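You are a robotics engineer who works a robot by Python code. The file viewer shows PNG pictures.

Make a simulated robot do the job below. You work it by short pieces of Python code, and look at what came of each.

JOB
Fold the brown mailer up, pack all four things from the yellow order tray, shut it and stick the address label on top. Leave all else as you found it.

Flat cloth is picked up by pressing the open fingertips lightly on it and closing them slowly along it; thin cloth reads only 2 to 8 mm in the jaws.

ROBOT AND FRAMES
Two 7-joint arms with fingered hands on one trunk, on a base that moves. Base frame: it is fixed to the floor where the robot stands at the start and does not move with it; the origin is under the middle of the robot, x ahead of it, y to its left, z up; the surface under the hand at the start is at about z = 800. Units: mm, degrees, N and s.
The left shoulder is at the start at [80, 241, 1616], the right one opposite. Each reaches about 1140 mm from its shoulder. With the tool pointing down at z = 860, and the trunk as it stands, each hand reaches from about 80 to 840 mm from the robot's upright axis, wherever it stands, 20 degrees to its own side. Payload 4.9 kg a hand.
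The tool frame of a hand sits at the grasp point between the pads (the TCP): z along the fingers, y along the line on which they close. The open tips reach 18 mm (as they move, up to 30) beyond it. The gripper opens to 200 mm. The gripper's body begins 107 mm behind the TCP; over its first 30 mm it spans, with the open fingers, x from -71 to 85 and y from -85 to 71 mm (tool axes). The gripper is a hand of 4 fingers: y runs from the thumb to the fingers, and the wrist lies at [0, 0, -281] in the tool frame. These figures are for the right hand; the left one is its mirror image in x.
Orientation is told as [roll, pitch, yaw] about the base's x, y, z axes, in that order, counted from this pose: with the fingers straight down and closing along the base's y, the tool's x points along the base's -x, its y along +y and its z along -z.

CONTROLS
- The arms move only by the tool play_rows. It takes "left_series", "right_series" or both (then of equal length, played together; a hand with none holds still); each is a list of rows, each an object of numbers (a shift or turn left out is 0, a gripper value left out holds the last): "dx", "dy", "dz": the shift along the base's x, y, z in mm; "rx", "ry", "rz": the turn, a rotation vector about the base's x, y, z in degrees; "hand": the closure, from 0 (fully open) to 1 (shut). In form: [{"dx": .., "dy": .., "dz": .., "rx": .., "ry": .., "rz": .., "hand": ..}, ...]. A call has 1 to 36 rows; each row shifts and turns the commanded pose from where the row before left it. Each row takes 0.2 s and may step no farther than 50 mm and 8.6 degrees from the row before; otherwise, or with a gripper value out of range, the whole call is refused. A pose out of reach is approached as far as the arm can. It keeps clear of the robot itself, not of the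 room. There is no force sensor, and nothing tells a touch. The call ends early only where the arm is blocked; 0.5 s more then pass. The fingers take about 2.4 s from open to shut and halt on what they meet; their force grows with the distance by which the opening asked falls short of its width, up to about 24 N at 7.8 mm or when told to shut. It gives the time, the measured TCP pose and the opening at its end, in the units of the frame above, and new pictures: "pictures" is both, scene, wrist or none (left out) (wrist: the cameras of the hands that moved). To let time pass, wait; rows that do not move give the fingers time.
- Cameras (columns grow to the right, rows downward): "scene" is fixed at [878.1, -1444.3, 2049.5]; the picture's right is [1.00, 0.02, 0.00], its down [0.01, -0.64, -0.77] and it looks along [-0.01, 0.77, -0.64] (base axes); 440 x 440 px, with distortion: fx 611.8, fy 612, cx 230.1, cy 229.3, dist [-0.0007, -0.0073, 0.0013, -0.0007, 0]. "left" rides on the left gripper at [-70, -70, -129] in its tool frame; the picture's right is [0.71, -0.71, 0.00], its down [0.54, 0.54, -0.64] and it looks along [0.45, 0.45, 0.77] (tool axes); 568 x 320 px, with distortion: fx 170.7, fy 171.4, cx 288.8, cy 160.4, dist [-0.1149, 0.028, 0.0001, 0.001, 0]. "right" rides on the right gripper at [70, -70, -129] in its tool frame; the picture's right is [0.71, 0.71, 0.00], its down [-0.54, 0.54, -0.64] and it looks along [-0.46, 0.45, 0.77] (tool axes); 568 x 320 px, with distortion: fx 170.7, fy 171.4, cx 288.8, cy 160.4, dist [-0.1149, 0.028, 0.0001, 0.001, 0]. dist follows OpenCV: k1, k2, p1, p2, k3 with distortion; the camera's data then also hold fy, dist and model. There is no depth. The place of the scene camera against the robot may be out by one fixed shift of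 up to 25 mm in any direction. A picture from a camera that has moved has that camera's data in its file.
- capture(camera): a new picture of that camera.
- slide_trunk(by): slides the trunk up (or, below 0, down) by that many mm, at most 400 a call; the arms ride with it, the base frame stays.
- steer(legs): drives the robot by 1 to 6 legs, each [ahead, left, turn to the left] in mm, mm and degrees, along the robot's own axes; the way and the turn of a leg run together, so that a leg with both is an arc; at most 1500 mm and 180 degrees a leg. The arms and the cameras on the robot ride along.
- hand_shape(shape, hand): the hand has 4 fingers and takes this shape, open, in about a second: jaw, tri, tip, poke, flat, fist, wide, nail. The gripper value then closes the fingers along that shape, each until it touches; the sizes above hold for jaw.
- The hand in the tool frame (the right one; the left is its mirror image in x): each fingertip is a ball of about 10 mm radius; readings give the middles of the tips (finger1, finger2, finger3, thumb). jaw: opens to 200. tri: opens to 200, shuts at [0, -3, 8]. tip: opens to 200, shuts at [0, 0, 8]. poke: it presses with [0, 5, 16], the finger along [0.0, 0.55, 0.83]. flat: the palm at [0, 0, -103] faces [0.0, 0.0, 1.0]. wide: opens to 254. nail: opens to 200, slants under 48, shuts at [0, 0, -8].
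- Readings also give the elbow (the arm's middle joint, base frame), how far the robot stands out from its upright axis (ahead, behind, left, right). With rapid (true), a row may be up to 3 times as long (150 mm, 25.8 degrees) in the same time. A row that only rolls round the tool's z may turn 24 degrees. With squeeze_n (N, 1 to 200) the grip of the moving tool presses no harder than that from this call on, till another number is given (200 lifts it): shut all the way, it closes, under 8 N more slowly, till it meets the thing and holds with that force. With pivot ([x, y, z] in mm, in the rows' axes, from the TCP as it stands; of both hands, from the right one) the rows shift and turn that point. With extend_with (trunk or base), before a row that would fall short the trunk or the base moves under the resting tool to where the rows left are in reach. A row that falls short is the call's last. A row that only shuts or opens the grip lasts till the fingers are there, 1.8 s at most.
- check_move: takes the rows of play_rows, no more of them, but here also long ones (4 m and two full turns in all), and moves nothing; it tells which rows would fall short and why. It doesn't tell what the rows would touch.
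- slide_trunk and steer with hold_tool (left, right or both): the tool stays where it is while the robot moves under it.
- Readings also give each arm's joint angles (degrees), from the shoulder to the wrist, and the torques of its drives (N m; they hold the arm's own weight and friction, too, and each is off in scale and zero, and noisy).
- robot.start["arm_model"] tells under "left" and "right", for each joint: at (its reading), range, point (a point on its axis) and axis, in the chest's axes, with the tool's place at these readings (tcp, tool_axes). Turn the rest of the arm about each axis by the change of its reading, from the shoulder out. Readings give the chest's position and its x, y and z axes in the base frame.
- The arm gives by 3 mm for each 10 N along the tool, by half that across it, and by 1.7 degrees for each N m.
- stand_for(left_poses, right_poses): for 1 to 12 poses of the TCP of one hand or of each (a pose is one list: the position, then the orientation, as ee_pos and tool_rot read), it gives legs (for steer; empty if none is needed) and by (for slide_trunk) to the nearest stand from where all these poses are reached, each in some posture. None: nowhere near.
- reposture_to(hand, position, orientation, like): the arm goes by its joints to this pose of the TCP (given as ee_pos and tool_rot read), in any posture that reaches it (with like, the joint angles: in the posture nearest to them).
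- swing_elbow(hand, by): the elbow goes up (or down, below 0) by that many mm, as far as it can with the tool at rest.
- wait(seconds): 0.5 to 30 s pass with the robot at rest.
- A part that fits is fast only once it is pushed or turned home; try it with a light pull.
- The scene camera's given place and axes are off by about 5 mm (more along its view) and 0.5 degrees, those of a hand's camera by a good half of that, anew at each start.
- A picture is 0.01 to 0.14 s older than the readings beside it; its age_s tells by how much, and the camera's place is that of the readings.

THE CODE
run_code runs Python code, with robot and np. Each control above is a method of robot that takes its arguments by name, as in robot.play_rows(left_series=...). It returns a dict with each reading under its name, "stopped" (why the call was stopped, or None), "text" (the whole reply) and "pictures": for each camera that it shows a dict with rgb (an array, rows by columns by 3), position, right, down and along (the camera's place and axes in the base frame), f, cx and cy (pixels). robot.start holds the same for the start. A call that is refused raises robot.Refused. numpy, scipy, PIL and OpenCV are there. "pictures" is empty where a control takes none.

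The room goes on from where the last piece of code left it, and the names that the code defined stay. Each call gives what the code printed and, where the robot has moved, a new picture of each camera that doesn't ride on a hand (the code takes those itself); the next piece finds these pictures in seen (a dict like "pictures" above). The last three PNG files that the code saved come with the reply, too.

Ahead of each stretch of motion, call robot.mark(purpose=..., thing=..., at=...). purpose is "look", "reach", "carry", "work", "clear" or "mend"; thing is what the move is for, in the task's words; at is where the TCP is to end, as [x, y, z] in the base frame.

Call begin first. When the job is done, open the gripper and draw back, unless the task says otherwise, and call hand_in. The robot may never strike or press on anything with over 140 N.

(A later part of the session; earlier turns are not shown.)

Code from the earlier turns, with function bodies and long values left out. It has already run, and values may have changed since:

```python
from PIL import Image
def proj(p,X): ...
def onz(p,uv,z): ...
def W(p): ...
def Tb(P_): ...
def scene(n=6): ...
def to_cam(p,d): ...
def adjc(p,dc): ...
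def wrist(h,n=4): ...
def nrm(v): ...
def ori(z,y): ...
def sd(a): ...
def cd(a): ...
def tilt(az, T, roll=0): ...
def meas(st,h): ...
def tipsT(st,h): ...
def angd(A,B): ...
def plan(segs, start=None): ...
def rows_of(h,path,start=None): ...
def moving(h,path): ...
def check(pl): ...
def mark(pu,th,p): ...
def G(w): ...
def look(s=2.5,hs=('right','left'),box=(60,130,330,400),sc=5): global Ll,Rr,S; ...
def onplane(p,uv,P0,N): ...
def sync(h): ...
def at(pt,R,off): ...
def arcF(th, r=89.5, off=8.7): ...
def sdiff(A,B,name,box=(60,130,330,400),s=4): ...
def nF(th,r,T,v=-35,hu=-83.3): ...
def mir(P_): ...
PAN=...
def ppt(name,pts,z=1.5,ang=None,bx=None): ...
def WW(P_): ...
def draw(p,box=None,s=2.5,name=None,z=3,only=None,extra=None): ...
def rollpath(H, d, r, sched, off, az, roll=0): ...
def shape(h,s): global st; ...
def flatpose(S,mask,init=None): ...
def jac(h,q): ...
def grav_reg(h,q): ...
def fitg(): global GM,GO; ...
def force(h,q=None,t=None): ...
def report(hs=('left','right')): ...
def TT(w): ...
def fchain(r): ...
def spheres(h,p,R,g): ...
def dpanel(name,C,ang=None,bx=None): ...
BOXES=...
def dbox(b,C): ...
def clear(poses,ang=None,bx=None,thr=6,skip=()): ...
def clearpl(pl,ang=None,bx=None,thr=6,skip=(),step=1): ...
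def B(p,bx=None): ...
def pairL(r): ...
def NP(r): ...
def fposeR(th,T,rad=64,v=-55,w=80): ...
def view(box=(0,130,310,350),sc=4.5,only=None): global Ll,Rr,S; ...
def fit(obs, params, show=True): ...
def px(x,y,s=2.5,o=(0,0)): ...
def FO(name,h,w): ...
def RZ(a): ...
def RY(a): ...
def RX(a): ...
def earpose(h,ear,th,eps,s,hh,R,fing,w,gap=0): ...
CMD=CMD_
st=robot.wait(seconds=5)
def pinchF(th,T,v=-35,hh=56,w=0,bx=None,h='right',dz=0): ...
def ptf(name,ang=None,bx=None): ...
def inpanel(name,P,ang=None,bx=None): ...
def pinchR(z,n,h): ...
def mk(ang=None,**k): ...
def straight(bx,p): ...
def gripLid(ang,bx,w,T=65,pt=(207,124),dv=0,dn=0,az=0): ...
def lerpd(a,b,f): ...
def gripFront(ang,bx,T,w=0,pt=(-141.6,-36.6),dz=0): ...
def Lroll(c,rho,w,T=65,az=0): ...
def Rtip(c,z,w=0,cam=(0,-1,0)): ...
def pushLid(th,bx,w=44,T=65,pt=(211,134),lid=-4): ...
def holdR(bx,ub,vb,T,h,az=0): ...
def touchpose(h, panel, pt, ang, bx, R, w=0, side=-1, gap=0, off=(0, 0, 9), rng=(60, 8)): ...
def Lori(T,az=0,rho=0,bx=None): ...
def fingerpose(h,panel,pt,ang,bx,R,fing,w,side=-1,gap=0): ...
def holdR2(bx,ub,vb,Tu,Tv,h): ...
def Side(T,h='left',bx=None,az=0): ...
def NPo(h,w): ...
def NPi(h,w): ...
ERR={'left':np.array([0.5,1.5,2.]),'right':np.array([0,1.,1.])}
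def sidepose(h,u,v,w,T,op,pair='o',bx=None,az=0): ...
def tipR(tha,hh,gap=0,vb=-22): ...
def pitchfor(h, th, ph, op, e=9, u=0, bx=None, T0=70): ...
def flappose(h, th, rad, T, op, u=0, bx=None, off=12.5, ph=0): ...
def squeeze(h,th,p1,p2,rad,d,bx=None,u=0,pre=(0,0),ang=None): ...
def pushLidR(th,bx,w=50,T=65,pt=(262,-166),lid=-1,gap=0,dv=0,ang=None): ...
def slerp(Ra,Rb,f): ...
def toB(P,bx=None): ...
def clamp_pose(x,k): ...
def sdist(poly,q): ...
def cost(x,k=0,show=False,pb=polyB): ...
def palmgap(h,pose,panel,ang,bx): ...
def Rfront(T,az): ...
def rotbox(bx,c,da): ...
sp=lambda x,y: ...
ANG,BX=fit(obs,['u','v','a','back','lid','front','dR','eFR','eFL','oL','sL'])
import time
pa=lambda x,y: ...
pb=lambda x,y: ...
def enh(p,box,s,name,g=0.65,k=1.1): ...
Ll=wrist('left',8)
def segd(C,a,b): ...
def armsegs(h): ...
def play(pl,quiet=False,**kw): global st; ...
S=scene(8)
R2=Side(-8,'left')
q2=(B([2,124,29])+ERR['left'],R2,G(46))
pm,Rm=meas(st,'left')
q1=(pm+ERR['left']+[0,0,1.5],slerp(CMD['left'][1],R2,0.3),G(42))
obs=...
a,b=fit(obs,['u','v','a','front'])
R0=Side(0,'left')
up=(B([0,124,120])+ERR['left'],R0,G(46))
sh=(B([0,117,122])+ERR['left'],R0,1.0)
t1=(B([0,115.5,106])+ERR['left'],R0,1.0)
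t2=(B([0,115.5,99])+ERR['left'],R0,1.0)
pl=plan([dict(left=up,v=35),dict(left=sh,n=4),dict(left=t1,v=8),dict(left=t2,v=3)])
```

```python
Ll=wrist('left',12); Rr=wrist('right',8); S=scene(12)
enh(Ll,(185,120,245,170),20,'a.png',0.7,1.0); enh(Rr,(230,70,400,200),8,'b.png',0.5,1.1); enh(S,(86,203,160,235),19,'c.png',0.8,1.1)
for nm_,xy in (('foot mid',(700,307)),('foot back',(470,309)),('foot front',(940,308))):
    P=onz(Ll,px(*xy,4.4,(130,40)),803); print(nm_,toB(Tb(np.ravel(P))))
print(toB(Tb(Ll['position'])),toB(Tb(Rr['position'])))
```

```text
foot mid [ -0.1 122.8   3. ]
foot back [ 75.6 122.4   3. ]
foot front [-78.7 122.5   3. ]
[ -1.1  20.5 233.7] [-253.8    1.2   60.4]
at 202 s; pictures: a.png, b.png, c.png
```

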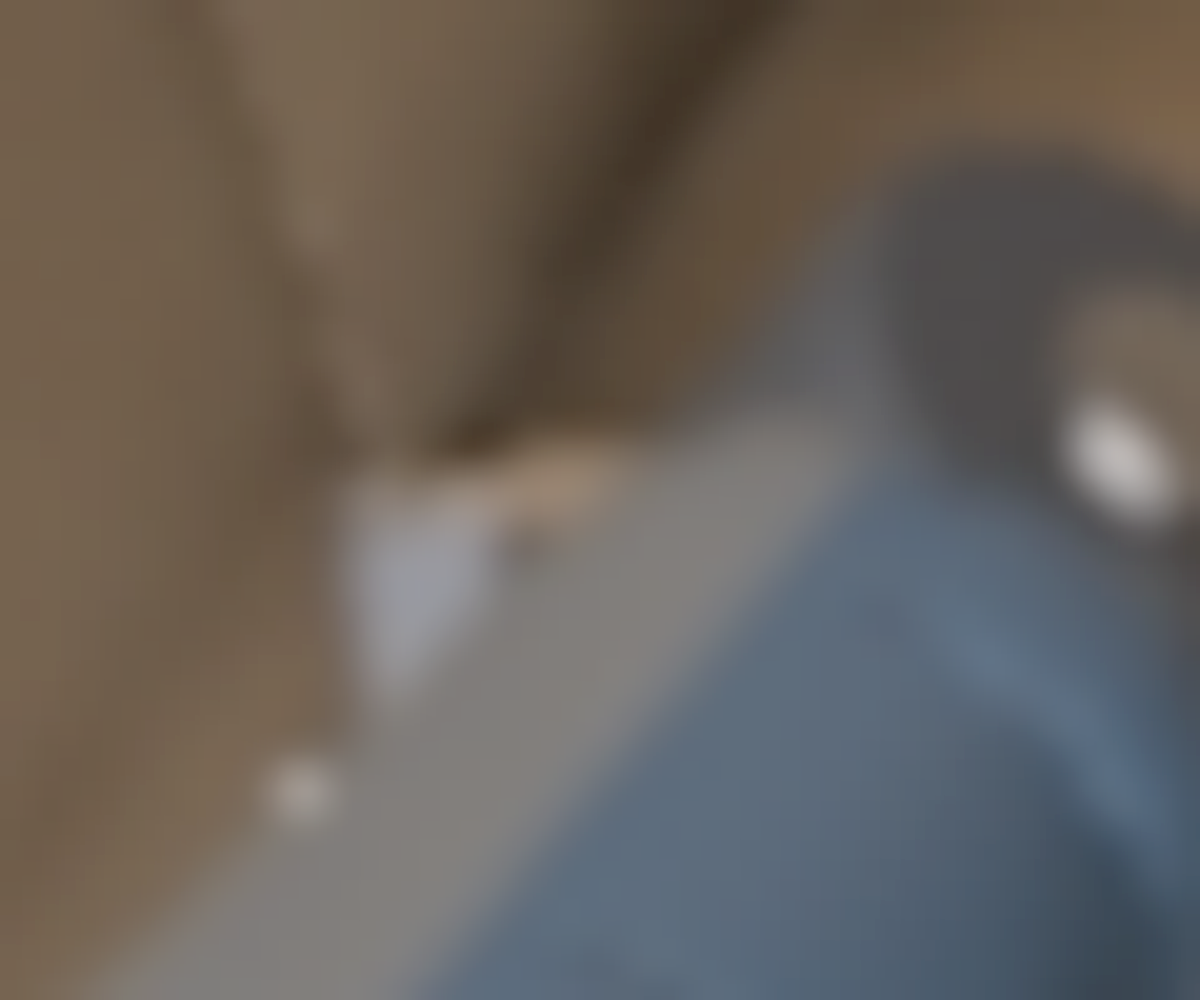

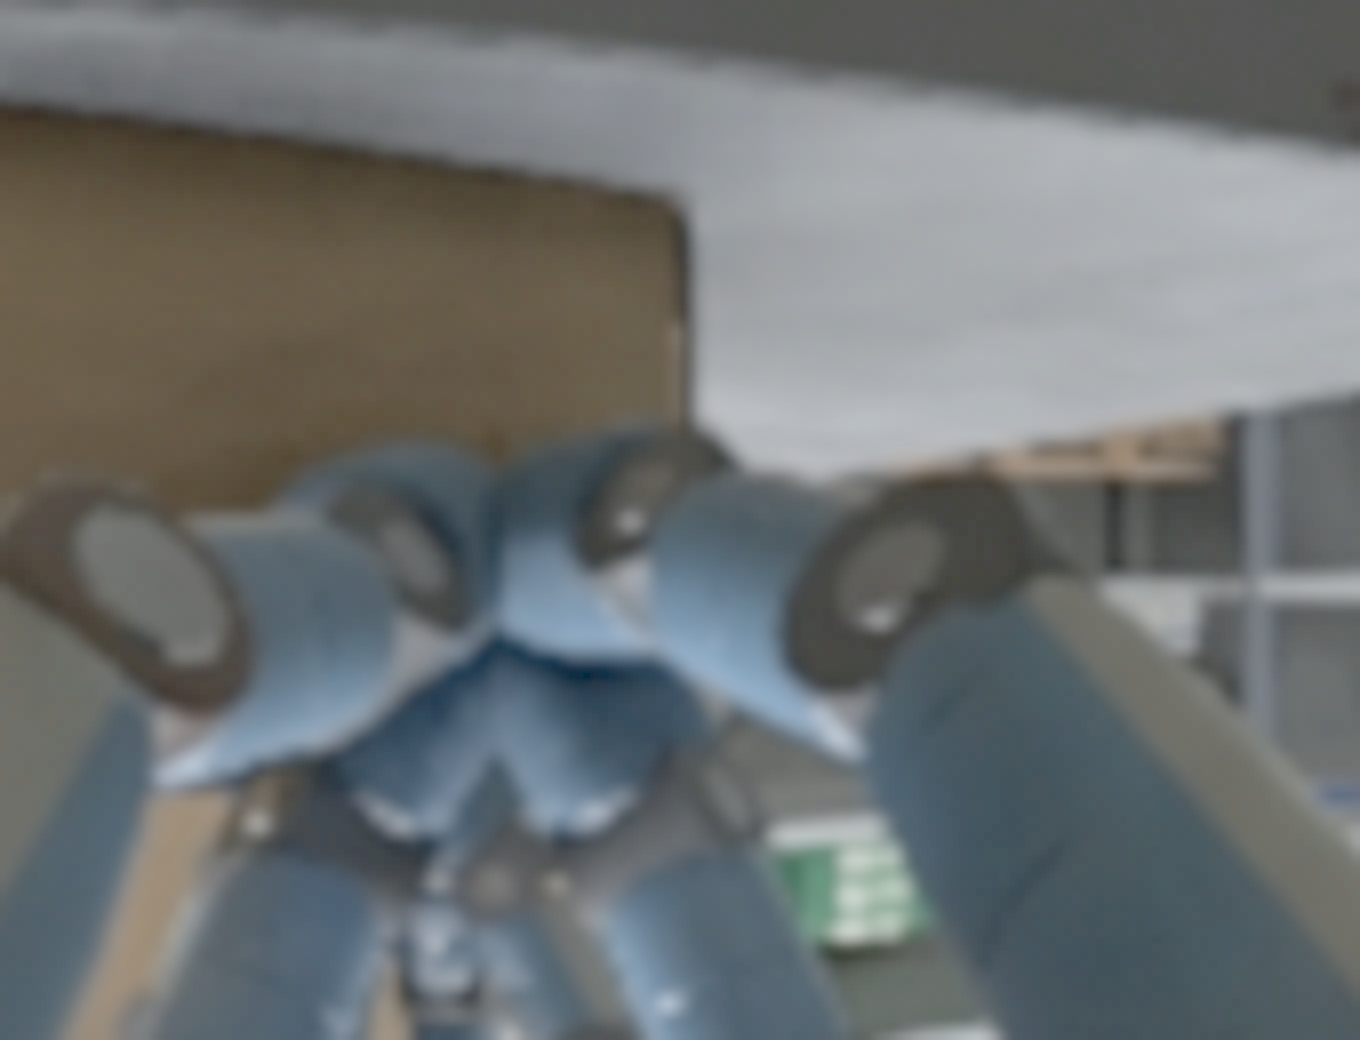

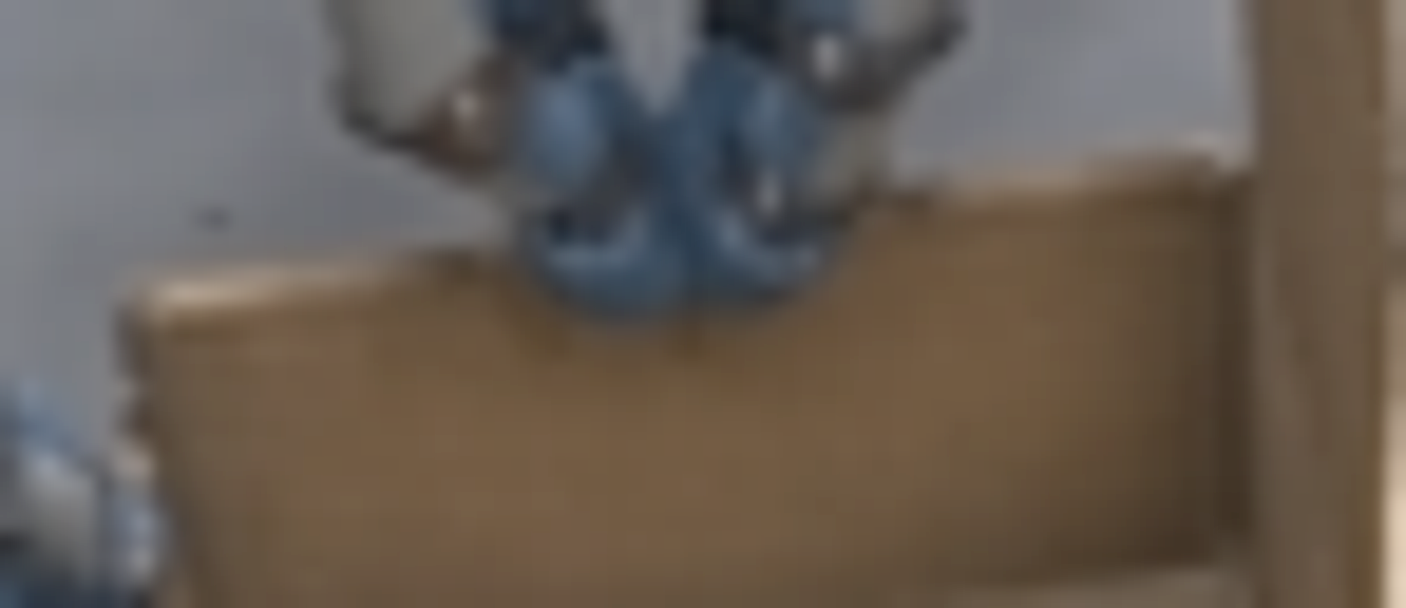

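```python
pL,RL,_=CMD['left']
mark('work','top of the left wall of the mailer',pL+[0,0,-5])
play(plan([dict(left=(pL+[0,0,-5.5],RL,1.0),n=3)]))
print([toB(t) for t in tipsT(st,'left')])
```

```text
left pos [-129.1   83.4  106. ] err [-0.8  0.2 10.5] rot [ 0.8 -0.4  0.1] w 0.0 F [  8.   -6.5 -32.3] 
   q [-9.4, -4.5, -10.3, 115.3, -1.7, -110.7, 53.2] tips [[-8.8, -0.2, 9.1], [0.1, 10.0, 9.3], [9.0, 0.7, 9.0], [0.2, -8.6, 9.7]]
right pos [-250.1   69.1   68.7] err [-0.3  2.4 -3.5] rot [1.3 0.1 1.3] w 0.0 F [ 0.9  0.3 -0. ] 
   q [-30.9, -30.3, -26.1, 110.0, -58.7, -43.4, 16.4] tips [[10.7, 1.2, 8.1], [0.0, 10.2, 8.8], [-9.2, 1.1, 8.0], [-0.1, -9.0, 9.1]]
[array([  5.5, 110.9,  96.8]), array([  6.5, 124.4,  96.8]), array([ -6.4, 124.1,  97.1]), array([ -6.8, 111.3,  96.2])]
at 203 s; pictures: scene
```

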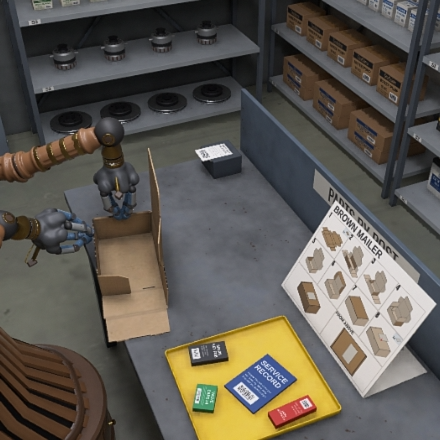

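```python
from scipy.ndimage import map_coordinates
Ll=wrist('left',12); S=scene(12)
def strip(p,P0,du,dv,ur,vr,s,name,gain=3):
    U,V=np.meshgrid(np.arange(ur[0],ur[1],1/s),np.arange(vr[1],vr[0],-1/s))
    Q=P0+U[...,None]*du+V[...,None]*dv; uv=proj(p,WW(Q.reshape(-1,3)))
    im=np.stack([map_coordinates(p['rgb'][...,c].astype(float),[uv[:,1],uv[:,0]],order=3,mode='nearest') for c in range(3)],-1).reshape(*U.shape,3)
    m=im.mean((0,1)); im=np.clip((im-m)*gain+128+(m-m.mean()),0,255).astype(np.uint8)
    if name: Image.fromarray(im).save(name)
    return im
ub=RZ(BX['a'])@np.array([1,0,0.]); vb=RZ(BX['a'])@np.array([0,1,0.]); wz=np.array([0,0,1.])
i1=strip(Ll,B([0,122.6,3]),ub,vb,(-90,90),(-14,14),7,None)
i2=strip(S,B([0,122.6,3]),ub,wz,(-90,90),(-14,14),7,None)
i3=strip(S,B([0,122.6,84]),ub,wz,(-90,90),(-14,14),7,None,2)
Image.fromarray(np.vstack([i1,i2,i3])).save('a.png')
```

```text
at 203 s; pictures: a.png
```

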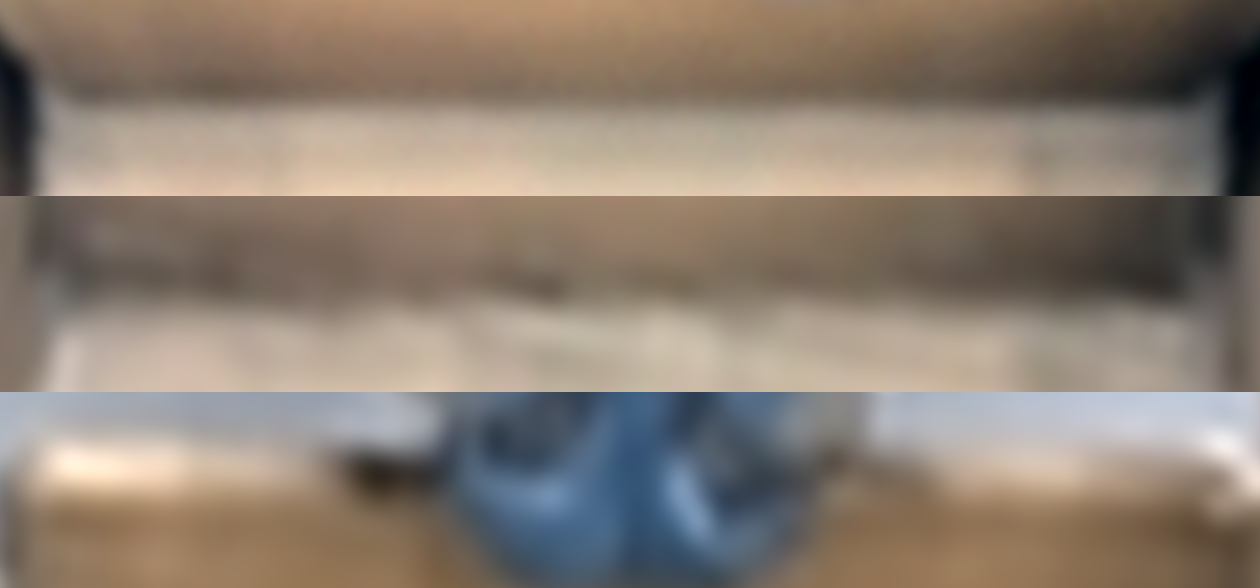

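```python
ANG.update(sL=90,iL=90,oL=90,front=86,dR=12,eFR=79)
def mindist(h,pose,ang,bx=None,skip=()):
    C,r,nm=spheres(h,*pose); best=(1e9,)
    for k in list(PAN)+list(BOXES):
        if k in skip: continue
        d=(dpanel(k,C,ang,bx) if k in PAN else dbox(BOXES[k],C))-r; i=d.argmin()
        if d[i]<best[0]: best=(round(float(d[i]),1),nm[i],k)
    return best
for eps in (0,30,60,90,120,147):
    A=mk(eBR=eps); out=[]
    for T_ in (25,35,45,55,65):
        for az in (15,0,-15,-30,-45,-60):
            R=Side(T_,'right',az=az)
            for hh in (50,60):
                ps,d,n=touchpose('right','eBR',(86+hh,-128-58),A,BX,R)
                out.append((mindist('right',ps,A,skip=('eBR',)),T_,az,hh,d,n))
    out.sort(key=lambda x:-x[0][0]); print(eps)
    for o in out[:7]: print('   ',o)
```

```text
0
    ((27.7, 'f21', 'table'), 55, 15, 50, np.float64(37.0), 'th1')
    ((23.6, 'th1', 'dR'), 55, 15, 60, np.float64(31.0), 'th2')
    ((19.8, 'body', 'tray'), 65, 15, 60, np.float64(29.0), 'th2')
    ((19.8, 'body', 'tray'), 65, 0, 60, np.float64(34.5), 'f31')
    ((18.8, 'th0', 'dR'), 55, 0, 50, np.float64(38.5), 'th1')
    ((17.5, 'th0', 'dR'), 45, 15, 50, np.float64(39.0), 'th1')
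    ((15.5, 'th0', 'dR'), 65, -15, 60, np.float64(48.0), 'f31')
30
    ((31.1, 'th1', 'dR'), 55, 0, 60, np.float64(27.5), 'th2')
    ((28.7, 'body', 'tray'), 65, -15, 60, np.float64(28.5), 'th2')
    ((28.4, 'f31', 'iR'), 55, 15, 50, np.float64(28.0), 'th2')
    ((28.1, 'f31', 'iR'), 55, 0, 50, np.float64(32.5), 'th1')
    ((27.8, 'f31', 'sR'), 55, -15, 50, np.float64(36.5), 'th1')
    ((26.3, 'th1', 'dR'), 55, -15, 60, np.float64(30.5), 'th2')
    ((26.1, 'th1', 'dR'), 65, -30, 60, np.float64(34.5), 'f31')
60
    ((31.9, 'f30', 'oR'), 65, -45, 60, np.float64(27.5), 'th2')
    ((30.9, 'f21', 'iR'), 55, -45, 50, np.float64(35.0), 'th1')
    ((30.5, 'f11', 'dR'), 55, -30, 50, np.float64(31.0), 'th1')
    ((29.9, 'cam', 'dR'), 45, -45, 50, np.float64(37.5), 'th1')
    ((29.6, 'f11', 'dR'), 55, -45, 60, np.float64(29.5), 'th2')
    ((28.3, 'f31', 'eFR'), 45, -60, 50, np.float64(37.0), 'th1')
    ((28.0, 'f31', 'eFR'), 55, -60, 50, np.float64(37.0), 'th1')
90
    ((8.0, 'f31', 'eFR'), 55, -30, 50, np.float64(22.0), 'th2')
    ((6.1, 'f31', 'eFR'), 25, -60, 50, np.float64(40.0), 'th1')
    ((6.1, 'f10', 'dR'), 35, -45, 50, np.float64(34.5), 'th1')
    ((6.1, 'f10', 'dR'), 55, -30, 60, np.float64(21.0), 'th2')
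    ((5.8, 'f10', 'dR'), 65, -15, 50, np.float64(17.0), 'thtip')
    ((5.7, 'f31', 'eFR'), 45, -45, 50, np.float64(29.0), 'th2')
    ((4.8, 'f31', 'eFR'), 65, -30, 60, np.float64(19.0), 'thtip')
120
    ((8.0, 'f10', 'dR'), 25, -60, 60, np.float64(28.5), 'th2')
    ((7.9, 'f30', 'eFR'), 35, -60, 60, np.float64(25.0), 'th2')
    ((3.4, 'f30', 'eFR'), 25, -60, 50, np.float64(33.5), 'th1')
    ((1.3, 'f30', 'eFR'), 35, -60, 50, np.float64(28.0), 'th2')
    ((0.9, 'f30', 'eFR'), 45, -60, 60, np.float64(22.5), 'th2')
    ((-0.9, 'f31', 'eFR'), 25, -45, 60, np.float64(24.5), 'th2')
    ((-1.7, 'f10', 'dR'), 55, 0, 50, np.float64(21.5), 'f11')
147
    ((14.8, 'f21', 'eFR'), 45, -60, 60, np.float64(17.5), 'thtip')
    ((13.4, 'f21', 'eFR'), 45, -60, 50, np.float64(17.5), 'thtip')
    ((11.2, 'f30', 'front'), 55, -60, 60, np.float64(16.0), 'thtip')
    ((9.0, 'f10', 'dR'), 35, -60, 50, np.float64(20.0), 'th2')
    ((7.7, 'f10', 'dR'), 35, -60, 60, np.float64(19.0), 'th2')
    ((6.3, 'f30', 'eFR'), 45, -45, 60, np.float64(19.0), 'f12')
    ((5.3, 'f10', 'dR'), 35, -45, 50, np.float64(24.0), 'f11')
at 203 s; pictures: none, as the robot has not moved
```

```python
def dpanelF(Rt,V,C):
    R,t=Rt; Q=(C-t)@R; A_=V; B_=np.roll(V,-1,0); ab=B_-A_; ap=Q[:,None,:2]-A_[None]
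    tt=np.clip((ap*ab).sum(2)/(ab*ab).sum(1),0,1); d=np.linalg.norm(ap-tt[...,None]*ab,axis=2).min(1)
    cr=ab[None,:,0]*ap[...,1]-ab[None,:,1]*ap[...,0]; ins=(cr>=0).all(1)|(cr<=0).all(1); d[ins]=0
    return np.hypot(d,np.maximum(np.abs(Q[:,2]-1.5)-1.4,0))
class Mod:
    def __init__(s,ang,bx=None,keys=None):
        s.P={k:(ptf(k,ang,bx),np.array(PAN[k][3],float)) for k in (keys or PAN)}
    def d(s,k,C): return dpanelF(*s.P[k],C) if k in s.P else dbox(BOXES[k],C)
    def mind(s,C,r,nm,keys):
        best=(1e9,)
        for k in keys:
            d=s.d(k,C)-r; i=d.argmin()
            if d[i]<best[0]: best=(round(float(d[i]),1),nm[i],k)
        return best
    def touch(s,k,C0,r,p,n,it=14):
        # slide along -n until the hand touches panel k
        for _ in range(it):
            dd=s.d(k,C0+p)-r; m=dd.min()
            if m<0.2: break
            p=p-n*m
        return p,dd.argmin(),m
t0=time.time()
EPS=[0,25,50,75,95,115,132,147]
ors=[(T_,az,ro) for T_ in (25,35,45,55) for az in (15,0,-15,-30,-45,-60,-75) for ro in (-30,0,30)]
Rs={o:Side(o[0],'right',az=o[1])@RZ(o[2]) for o in ors}
Sp={o:spheres('right',np.zeros(3),Rs[o],1.0) for o in ors}
cand=[]
for eps in EPS:
    A=mk(eBR=eps); M=Mod(A); n=-M.P['eBR'][0][0][:,2]; out=[]
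    for o in ors:
        C0,r,nm=Sp[o]
        for hh,s_ in ((52,58),(62,52),(68,45)):
            c0=ppt('eBR',[(86+hh,-128-s_)],1.5,A)[0]; pc=at(c0,Rs[o],[0,0,9])
            p,i,m=M.touch('eBR',C0,r,pc+n*60,n)
            if m>0.5: continue
            q=inpanel('eBR',C0[i]+p,A); lever=-q[1]-128; ang_=np.degrees(np.arcsin(min(1,abs(q[2]-1.5)/12)))
            if lever<38 or lever>80 or ang_<50: continue
            cl=M.mind(C0+p,r,nm,['dR','lid','back','eFR','front','oR','iR','base','tray','table'])
            out.append(dict(o=o,p=p,R=Rs[o],cl=cl,hh=hh,lever=round(lever),ang=round(ang_),nm=nm[i]))
    cand.append(out)
def dp(cand,cap=12,wa=0.12,wc=1.0):
    cost=[np.array([wc*max(0,cap-c['cl'][0])**1.3 for c in cs]) for cs in cand]; acc=cost[0]; back=[]
    for k in range(1,len(cand)):
        Ra=np.array([c['R'] for c in cand[k-1]]); Rb=np.array([c['R'] for c in cand[k]])
        D=np.degrees(np.arccos(np.clip((np.einsum('aij,bij->ab',Ra,Rb)-1)/2,-1,1)))
        dz=np.abs(np.array([c['p'][2] for c in cand[k-1]])[:,None]-np.array([c['p'][2] for c in cand[k]])[None])
        tot=acc[:,None]+wa*D**1.4/3+0.1*dz; back.append(tot.argmin(0)); acc=tot.min(0)+cost[k]
    i=acc.argmin(); path=[i]
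    for b_ in back[::-1]: i=b_[i]; path.append(i)
    return [cand[k][i] for k,i in enumerate(path[::-1])]
best=dp(cand)
for e,c in zip(EPS,best): print(e,c['o'],toB(c['p']),c['cl'],c['hh'],c['lever'],c['ang'],c['nm'])
print(time.time()-t0)
```

```text
0 (55, 0, 0) [ 128.9 -193.4   55.1] (17.9, 'th0', 'dR') 52 58 78 th1
25 (45, -15, 0) [  99.4 -203.1   58.8] (17.9, 'th1', 'dR') 52 58 77 th1
50 (45, -30, 0) [  66.8 -199.1   61.5] (21.2, 'cam', 'dR') 52 64 65 th1
75 (45, -60, -30) [  40.9 -190.    63.5] (12.7, 'f10', 'dR') 52 80 53 th1
95 (45, -60, -30) [  31.6 -157.6   74.4] (12.2, 'f31', 'eFR') 62 71 75 th2
115 (45, -75, 0) [  27.4 -131.    74.7] (15.0, 'f30', 'eFR') 62 58 83 th2
132 (45, -60, 0) [  33.6 -111.7   74.2] (11.3, 'f30', 'eFR') 62 65 81 th2
147 (45, -60, 0) [ 42.9 -97.2  73.4] (11.6, 'f10', 'dR') 62 61 83 thtip
6.6482648849487305
at 203 s; pictures: none, as the robot has not moved
```

```python
def earR(eps,T_,az,hh,s_,ro=0,gap=0):
    A=mk(eBR=eps); M=Mod(A); n=-M.P['eBR'][0][0][:,2]; R=Side(T_,'right',az=az)@RZ(ro); C0,r,nm=spheres('right',np.zeros(3),R,1.0)
    c0=ppt('eBR',[(86+hh,-128-s_)],1.5,A)[0]; p,i,m=M.touch('eBR',C0,r,at(c0,R,[0,0,9])+n*60,n); q=inpanel('eBR',C0[i]+p,A)
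    print(eps,toB(p),M.mind(C0+p,r,nm,['dR','lid','back','eFR','front','oR','iR','base','tray','table']),'lever',round(-q[1]-128),nm[i],q)
    return (p+n*gap+[0,-1,2.5],R,1.0)
E=[earR(0,52,0,52,56,gap=10),earR(25,48,-15,53,56),earR(50,45,-35,55,54),earR(75,45,-50,58,50),earR(95,45,-62,62,48),earR(115,45,-67,62,52),earR(132,45,-64,62,52),earR(147,45,-60,62,54)]
pR,RR,_=CMD['right']; pL,RL,_=CMD['left']
ub=RZ(BX['a'])@np.array([1,0,0.])
a1=(pR-ub*40+[0,-15,15],RR,1.0)
a2=(B([-150,-150,130]),slerp(RR,E[0][1],0.45),1.0)
a3=(B([10,-265,115]),E[0][1],1.0)
a4=(B([125,-250,85]),E[0][1],1.0)
plA=plan([dict(right=a1,left=(pL+[0,0,5.5],RL,1.0),v=25),dict(right=a2),dict(right=a3),dict(right=a4),dict(right=E[0],v=25)])
check(plA); clearpl(plA,thr=12,skip=('sL','iL','oL','eFL','eBL'))
plB=plan([dict(right=e,v=20) for e in E[1:]],start={'left':plA['left'][-1],'right':plA['right'][-1]})
check({h:plA[h][::2]+plB[h] for h in plA})
```

```text
0 [ 128.8 -191.1   55.5] (12.5, 'th0', 'dR') lever 55 th1 [ 165.6 -182.8  -10.1]
25 [  99.7 -201.3   59.4] (18.5, 'th1', 'dR') lever 58 th1 [ 166.6 -186.    -9.9]
50 [  69.3 -195.9   64.2] (18.3, 'cam', 'dR') lever 57 th1 [ 168.9 -185.5   -8.7]
75 [  46.3 -175.8   69.1] (17.3, 'f10', 'dR') lever 55 th2 [ 165.2 -183.3  -10.2]
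95 [  35.7 -155.3   74. ] (-9.9, 'f31', 'eFR') lever 56 th2 [ 169.6 -184.    -8.3]
115 [  28.1 -131.1   74.6] (3.6, 'f30', 'eFR') lever 60 th2 [ 162.5 -188.   -10.4]
132 [  32.9 -111.9   74.2] (15.9, 'f21', 'eFR') lever 64 th2 [ 162.5 -192.1  -10.4]
147 [ 41.8 -95.5  73.5] (13.0, 'f10', 'dR') lever 63 thtip [ 155.2 -191.2  -10.4]
left 27 rows: every row is in reach
left fingertips at the last pose, as now bent (base frame): [[557.0, 14.0, 889.0], [555.0, 27.0, 889.0], [542.0, 24.0, 889.0], [545.0, 11.0, 889.0]]
right 27 rows: every row is in reach
right fingertips at the last pose, as now bent (base frame): [[761.0, -235.0, 853.0], [761.0, -243.0, 842.0], [749.0, -246.0, 842.0], [747.0, -237.0, 852.0]]
26 ['r:th1-eBR 9']
left 28 rows: every row is in reach
left fingertips at the last pose, as now bent (base frame): [[557.0, 14.0, 889.0], [555.0, 27.0, 889.0], [542.0, 24.0, 889.0], [545.0, 11.0, 889.0]]
right 28 rows: every row is in reach
right fingertips at the last pose, as now bent (base frame): [[651.0, -174.0, 870.0], [644.0, -180.0, 860.0], [635.0, -171.0, 860.0], [642.0, -163.0, 869.0]]
at 203 s; pictures: scene
```

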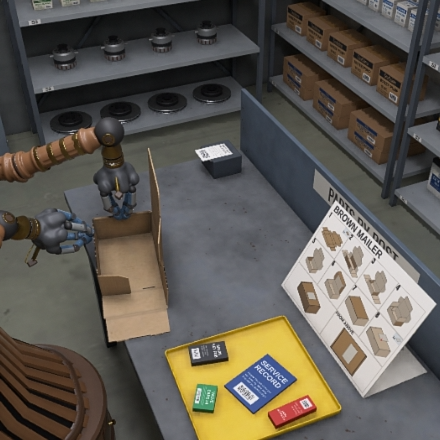

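```python
mark('reach','back right ear of the mailer',E[0][0])
play(plA)
view((0,110,310,330))
```

```text
left pos [-128.3   83.   106.4] err [ 0.  -0.3  5.4] rot [ 0.6 -0.5  0.1] w 0.0 F [  4.8  -4.1 -17.4] 
   q [-9.4, -4.6, -10.3, 115.5, -1.6, -110.7, 53.1] tips [[-8.8, -0.2, 9.1], [0.1, 10.0, 9.3], [9.0, 0.7, 9.0], [0.2, -8.6, 9.7]]
right pos [ -50.7 -243.9   52.6] err [ 1.8  3.1 -4.5] rot [-0.4 -0.6 -1.8] w 0.0 F [-0.2  1.1 -0.8] 
   q [-81.4, -28.0, 75.2, 88.0, 79.6, -71.5, 47.7] tips [[10.7, 1.2, 8.1], [0.0, 10.2, 8.8], [-9.2, 1.1, 8.0], [-0.1, -9.0, 9.1]]
at 209 s; pictures: scene, a.png, b.png, c.png
```

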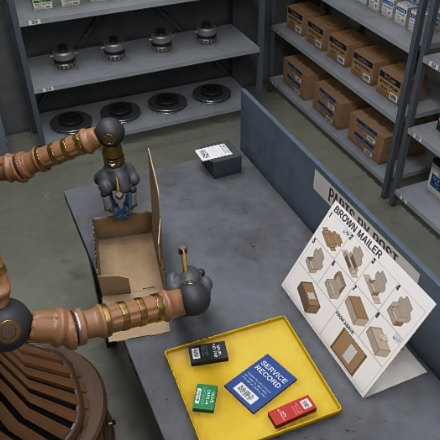

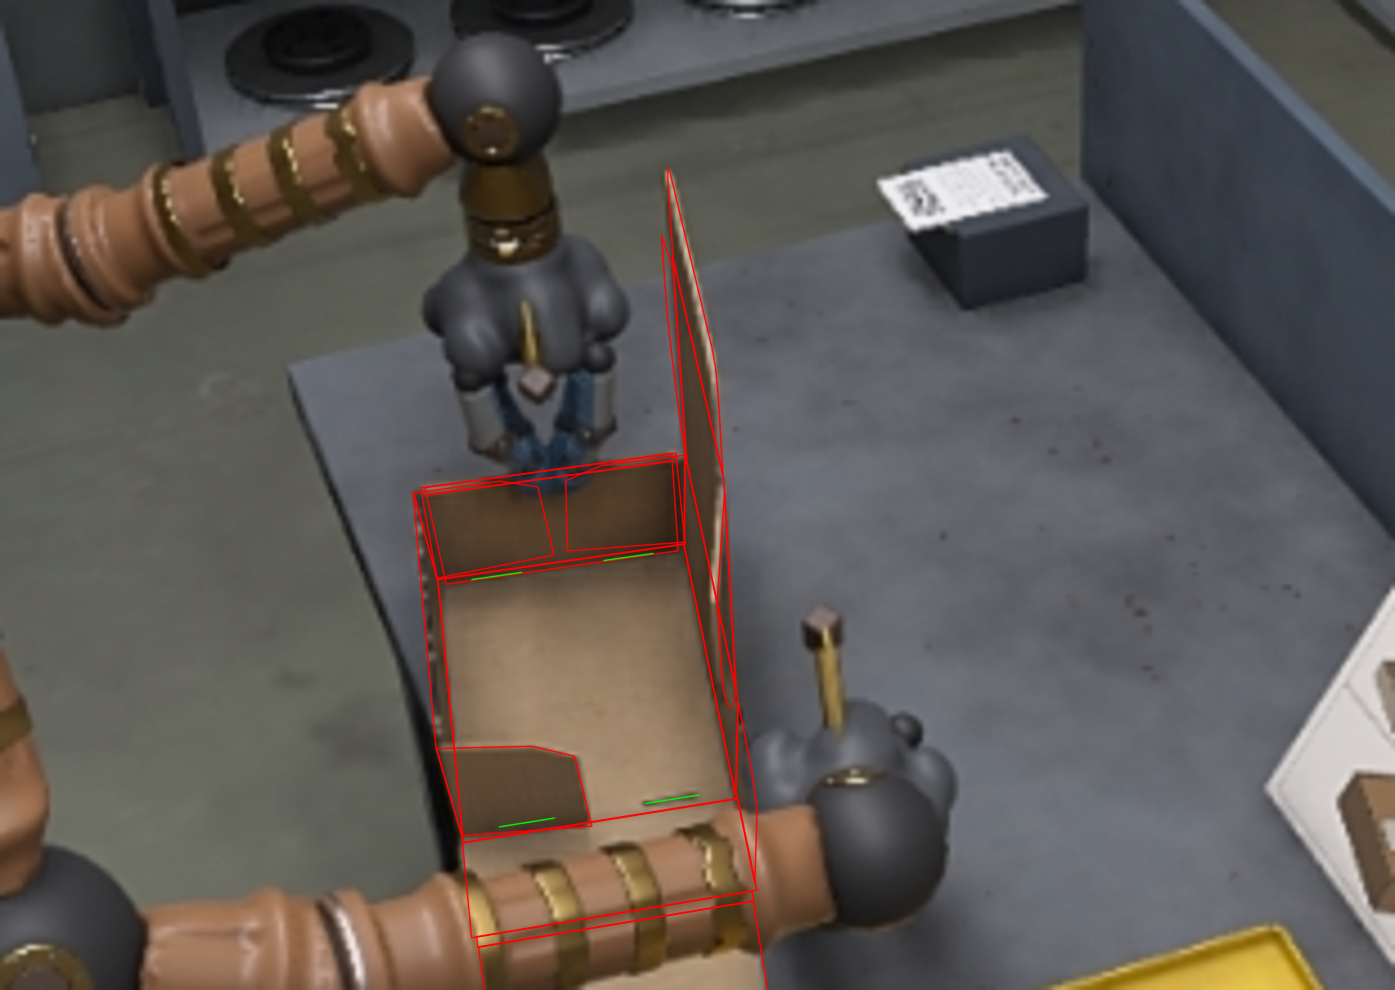

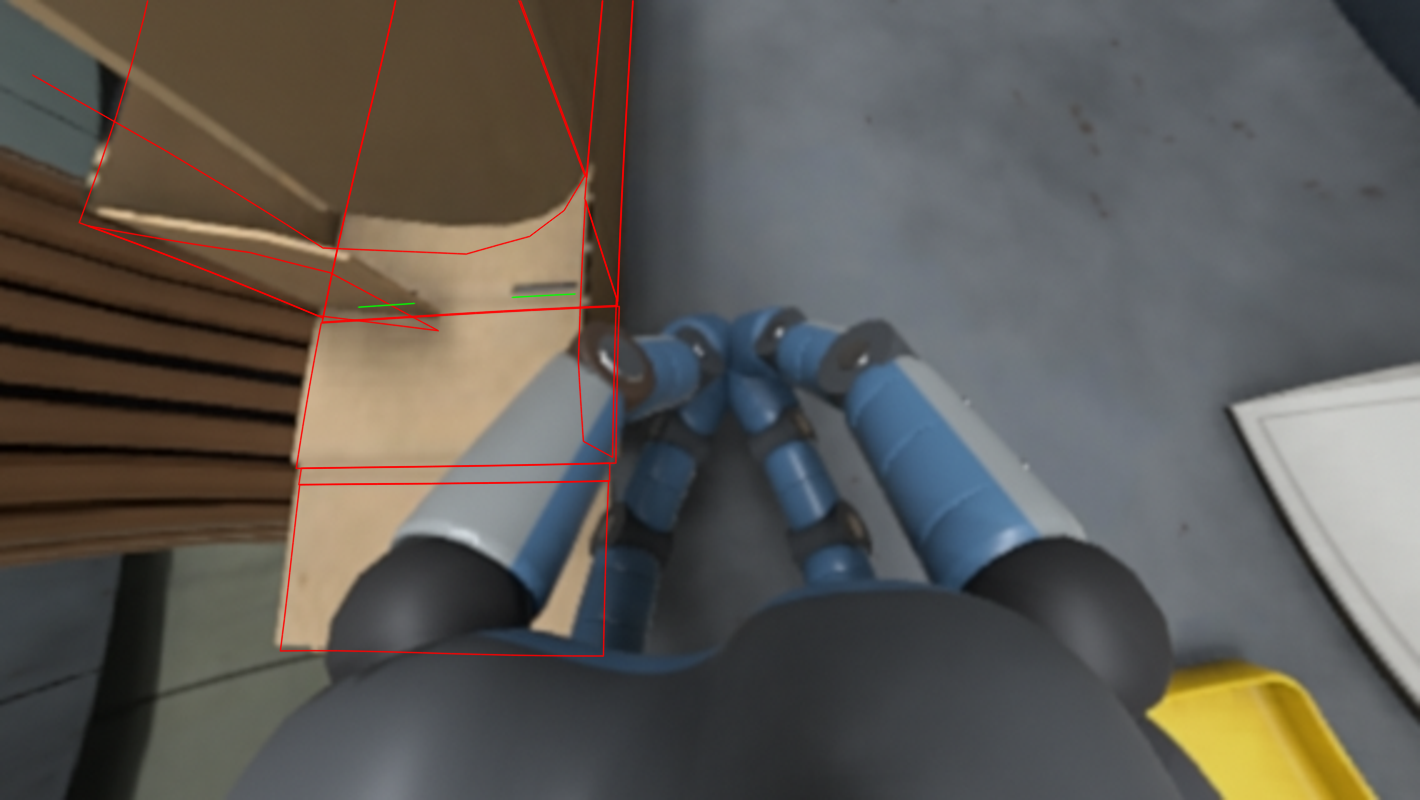

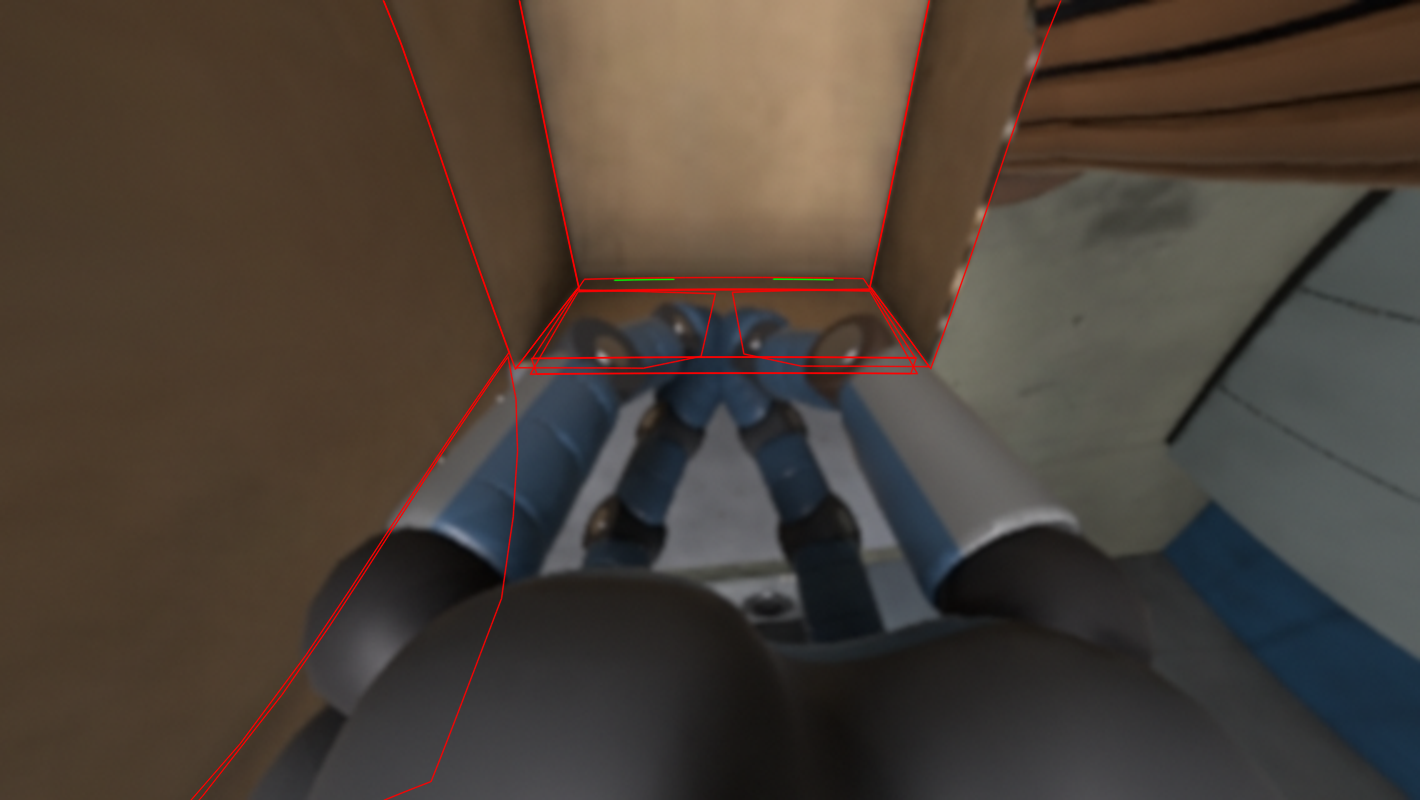

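```python
obs=[(S,'base',(28.5,-124.5),sp(641,803)),(S,'base',(63.5,-124.5),sp(697,795)),(S,'front',(-168.5,-128),sp(441,748)),
(Rr,'base',(28.5,-124.5),px(513,291)),(Rr,'base',(63.5,-124.5),px(577,288)),(Rr,'iR',(-81,-301),px(275,647)),(Rr,'oR',(-87,-212.5),px(292,461)),
(Rr,'eFR',(-167,-128),px(97,211)),(Rr,'eFR',(-152,-210),px(348,256)),(Rr,'eFR',(-90,-210),px(440,316)),
(Rr,'back',((168,-128),(168,0)),px(590,200)),
(Rr,'dR',((242,-194),(305,-194)),px(100,62)),(Rr,'dR',(242,-194),px(331,214)),
(Ll,'base',((86,0),(86,100)),px(521,10)),(Ll,'base',((86,0),(86,100)),px(575,275)),(Ll,'base',((-86.5,0),(-86.5,100)),px(930,10)),(Ll,'base',((-86.5,0),(-86.5,100)),px(873,275)),
(Ll,'front',((-168.5,0),(-168.5,100)),px(985,212)),(Ll,'back',((168,0),(168,100)),px(440,150))]
a,b=fit(obs,['u','v','a','front','back','eFR','dR','lid'])
```

```text
{'u': np.float64(-151.5), 'v': np.float64(-27.1), 'a': np.float64(-10.9), 'front': np.float64(87.8), 'back': np.float64(83.8), 'eFR': np.float64(81.8), 'dR': np.float64(13.3), 'lid': np.float64(5.0)} res [ 0.4 -0.4 -0.3  0.7 -0.3 -0.1  1.6 -0.   0.2 -0.2  0.2  0.2  0.2  0.6  0.3  0.7 -1.4 -0.5 -0.1 -1.1 -0.3 -0.6 -0.1  0.9  0.4  0.8  0.3 -0.4 -0.9
 -0.3  0.6 -0.6 -0.5  0.3  0.8  0.6  1.2 -0.5  0.5 -0.9 -1. ]
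at 209 s; pictures: none, as the robot has not moved
```

```python
ANG.update(a); BX.update(b); BX['v']=-29.3; BXL=dict(BX,v=-31.5)
ANG['back']=85
E=[earR(0,52,0,52,56),earR(25,48,-15,53,56),earR(50,45,-35,55,54,-10),earR(75,43,-55,58,52,-24),earR(95,42,-62,63,50,-24),earR(115,42,-70,64,52,-10),earR(132,44,-64,62,52),earR(149,45,-60,62,54)]
plB=plan([dict(right=e,v=15) for e in E]); check(plB)
for i,ps in enumerate(plB['right']): print(i,mindist('right',ps,ANG,skip=('eBR',)),end='; ')
```

```text
0 [ 128.8 -191.1   55.5] (12.6, 'th0', 'dR') lever 55 th1 [ 165.6 -182.8  -10.1]
25 [  99.7 -201.3   59.4] (16.7, 'th1', 'dR') lever 58 th1 [ 166.6 -186.    -9.9]
50 [  71.8 -198.9   64. ] (20.6, 'cam', 'dR') lever 61 th1 [ 165.2 -189.4   -9.9]
75 [  46.5 -184.4   69.3] (0.1, 'f10', 'dR') lever 67 th1 [ 163.2 -195.3   -9.7]
95 [  33.7 -158.6   75.5] (9.9, 'f10', 'dR') lever 66 th2 [ 163.2 -193.7  -10. ]
115 [  28.  -131.8   77. ] (-2.1, 'f30', 'eFR') lever 62 th2 [ 162.3 -189.6  -10.5]
132 [  32.9 -111.9   74.4] (16.3, 'f21', 'eFR') lever 64 th2 [ 162.4 -192.   -10.2]
149 [ 43.4 -93.8  73.3] (10.0, 'f10', 'dR') lever 63 thtip [ 155.2 -191.4  -10.4]
right 17 rows: every row is in reach
right fingertips at the last pose, as now bent (base frame): [[652.0, -170.0, 871.0], [645.0, -176.0, 861.0], [635.0, -167.0, 861.0], [643.0, -159.0, 870.0]]
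0 (12.3, 'th0', 'dR'); 1 (10.8, 'th0', 'dR'); 2 (12.4, 'th1', 'dR'); 3 (16.1, 'th1', 'dR'); 4 (16.5, 'cam', 'dR'); 5 (21.6, 'cam', 'dR'); 6 (11.7, 'f10', 'dR'); 7 (-0.4, 'f10', 'dR'); 8 (0.4, 'f10', 'dR'); 9 (9.5, 'f10', 'dR'); 10 (-0.5, 'f31', 'eFR'); 11 (-10.5, 'f31', 'eFR'); 12 (-2.1, 'f30', 'eFR'); 13 (7.8, 'f30', 'eFR'); 14 (16.6, 'f30', 'eFR'); 15 (13.4, 'f10', 'dR'); 16 (9.6, 'f10', 'dR');
at 209 s; pictures: scene
```

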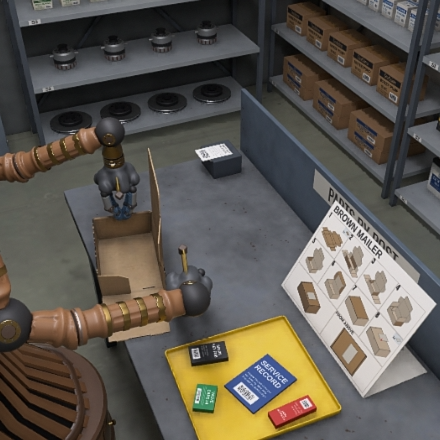

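```python
EPS=[0,20,40,55,68,80,90,99,107,115,124,136,149]
ors=[(T_,az,ro) for T_ in (28,36,44,52) for az in (0,-15,-30,-45,-55,-65,-75,-85) for ro in (-36,-24,-12,0,12)]
Rs={o:Side(o[0],'right',az=o[1])@RZ(o[2]) for o in ors}
Sp={o:spheres('right',np.zeros(3),Rs[o],1.0) for o in ors}
cand=[]
for eps in EPS:
    A=mk(eBR=eps); M=Mod(A); n=-M.P['eBR'][0][0][:,2]; out=[]
    for o in ors:
        if eps==0 and o!=(52,0,0): continue
        C0,r,nm=Sp[o]
        for hh,s_ in ((52,56),(62,52),(69,45),(62,40)):
            c0=ppt('eBR',[(86+hh,-128-s_)],1.5,A)[0]; pc=at(c0,Rs[o],[0,0,9])
            p,i,m=M.touch('eBR',C0,r,pc+n*60,n)
            if m>0.5: continue
            q=inpanel('eBR',C0[i]+p,A); lever=-q[1]-128; ang_=np.degrees(np.arcsin(min(1,abs(q[2]-1.5)/12)))
            if lever<38 or lever>74 or ang_<55: continue
            cl=M.mind(C0+p,r,nm,['dR','lid','back','eFR','front','oR','iR'])
            out.append(dict(o=o,p=p,R=Rs[o],cl=cl,hh=hh,lever=round(lever),ang=round(ang_),nm=nm[i]))
    cand.append(out)
best=dp(cand,cap=10,wa=0.25)
for e,c in zip(EPS,best): print(e,c['o'],toB(c['p']),c['cl'],c['hh'],c['lever'],c['ang'],c['nm'])
E=[(c['p']+[0,-1,2.5],c['R'],1.0) for c in best]
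plB=plan([dict(right=e,v=20) for e in E]); check(plB)
for i,ps in enumerate(plB['right']): print(i,mindist('right',(ps[0]-[0,-1,2.5],ps[1],1.0),ANG,skip=('eBR',)),end='; ')
```

```text
0 (52, 0, 0) [ 128.8 -191.1   55.5] (12.6, 'th0', 'dR') 52 55 76 th1
20 (52, 0, 0) [ 105.6 -200.2   57.5] (24.5, 'th1', 'dR') 52 64 65 th1
40 (52, 0, 0) [  77.3 -197.1   60. ] (30.4, 'f11', 'dR') 52 68 83 th2
55 (52, 0, 0) [  59.6 -188.4   61.5] (15.5, 'f11', 'dR') 52 72 78 th2
68 (52, -15, 0) [  46.7 -179.9   62.5] (10.6, 'f11', 'dR') 52 72 78 th2
80 (52, -30, -36) [  48.2 -164.2   79.3] (10.5, 'f10', 'dR') 69 71 59 th2
90 (52, -30, -36) [  43.6 -153.2   79.7] (16.9, 'th1', 'eFR') 69 64 83 th2
99 (52, -30, -36) [  41.4 -144.5   79.9] (16.8, 'th1', 'eFR') 69 41 81 f1tip
107 (52, -30, -36) [  33.  -136.2   73.6] (11.8, 'th1', 'eFR') 62 49 83 f1tip
115 (52, -30, -36) [  33.2 -128.8   73.6] (13.1, 'f31', 'eFR') 62 50 83 f1tip
124 (52, -30, -36) [  44.5 -127.2   72.6] (18.3, 'f21', 'dR') 62 39 83 f1tip
136 (52, -30, -36) [  46.8 -118.3   72.4] (13.4, 'f21', 'dR') 62 41 83 f1tip
149 (52, -30, -36) [  51.7 -109.3   72. ] (5.7, 'f21', 'back') 62 42 83 f1tip
right 19 rows: every row is in reach
right fingertips at the last pose, as now bent (base frame): [[657.0, -174.0, 873.0], [663.0, -182.0, 864.0], [651.0, -184.0, 857.0], [645.0, -174.0, 866.0]]
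0 (12.6, 'th0', 'dR'); 1 (17.5, 'th0', 'dR'); 2 (24.5, 'th1', 'dR'); 3 (29.6, 'th1', 'dR'); 4 (30.4, 'f11', 'dR'); 5 (15.5, 'f11', 'dR'); 6 (12.7, 'f11', 'dR'); 7 (10.6, 'f11', 'dR'); 8 (-1.5, 'f10', 'dR'); 9 (-9.2, 'f10', 'dR'); 10 (0.5, 'f10', 'dR'); 11 (10.5, 'f10', 'dR'); 12 (16.9, 'th1', 'eFR'); 13 (16.8, 'th1', 'eFR'); 14 (11.8, 'th1', 'eFR'); 15 (13.1, 'f31', 'eFR'); 16 (18.3, 'f21', 'dR'); 17 (13.4, 'f21', 'dR'); 18 (5.7, 'f21', 'back');
at 209 s; pictures: scene
```

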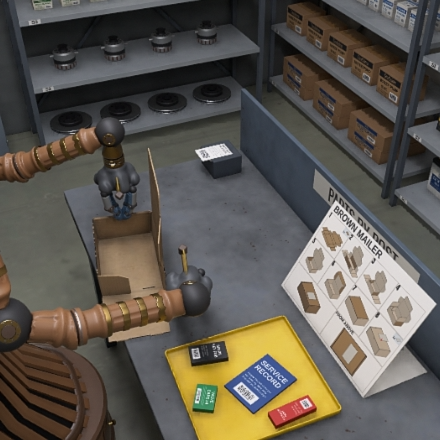

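```python
E=[earR(0,52,0,52,56),earR(20,52,-12,53,56,-14),earR(40,52,-26,55,54,-30),earR(60,52,-30,62,50,-36),earR(80,52,-30,68,46,-36),earR(99,52,-30,67,47,-36),earR(115,52,-30,63,52,-36),earR(132,52,-33,62,50,-36),earR(149,52,-38,62,48,-36)]
plB=plan([dict(right=e,v=16) for e in E]); check(plB)
for i,ps in enumerate(plB['right']): print(i,mindist('right',(ps[0]-[0,-1,2.5],ps[1],1.0),ANG,skip=('eBR',)),end='; ')
```

```text
0 [ 128.8 -191.1   55.5] (12.6, 'th0', 'dR') lever 55 th1 [ 165.6 -182.8  -10.1]
20 [ 111.1 -202.5   57.9] (26.8, 'f31', 'iR') lever 68 th1 [ 167.5 -196.3   -6.3]
40 [  88.5 -205.5   61.8] (25.4, 'f10', 'dR') lever 77 th1 [ 160.9 -205.4   -8.5]
60 [  62.4 -189.9   71. ] (-6.8, 'f10', 'dR') lever 77 th1 [ 159.9 -205.    -9.3]
80 [  47.2 -164.8   78.4] (11.4, 'f10', 'dR') lever 72 th2 [ 162.3 -199.8   -9.2]
99 [  39.3 -144.2   78.1] (14.4, 'th1', 'eFR') lever 43 f1tip [ 164.2 -171.5  -10.4]
115 [  33.2 -128.8   74.6] (13.2, 'f31', 'eFR') lever 50 f1tip [ 160.2 -178.2  -10.4]
132 [  38.1 -114.3   73.1] (5.8, 'f31', 'eFR') lever 50 f1tip [ 159.2 -177.8  -10.4]
149 [  46.7 -101.9   72.3] (-1.1, 'f31', 'eFR') lever 49 f1tip [ 159.2 -177.1  -10.4]
right 15 rows: every row is in reach
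right fingertips at the last pose, as now bent (base frame): [[652.0, -168.0, 874.0], [656.0, -177.0, 864.0], [644.0, -178.0, 858.0], [640.0, -167.0, 866.0]]
0 (12.6, 'th0', 'dR'); 1 (20.0, 'th0', 'dR'); 2 (26.8, 'f31', 'sR'); 3 (26.9, 'f31', 'iR'); 4 (25.4, 'f10', 'dR'); 5 (6.8, 'f10', 'dR'); 6 (-6.8, 'f10', 'dR'); 7 (1.1, 'f10', 'dR'); 8 (11.4, 'f10', 'dR'); 9 (15.5, 'th1', 'eFR'); 10 (14.4, 'th1', 'eFR'); 11 (14.8, 'th1', 'eFR'); 12 (13.2, 'f31', 'eFR'); 13 (5.8, 'f31', 'eFR'); 14 (-1.1, 'f31', 'eFR');
at 209 s; pictures: scene
```

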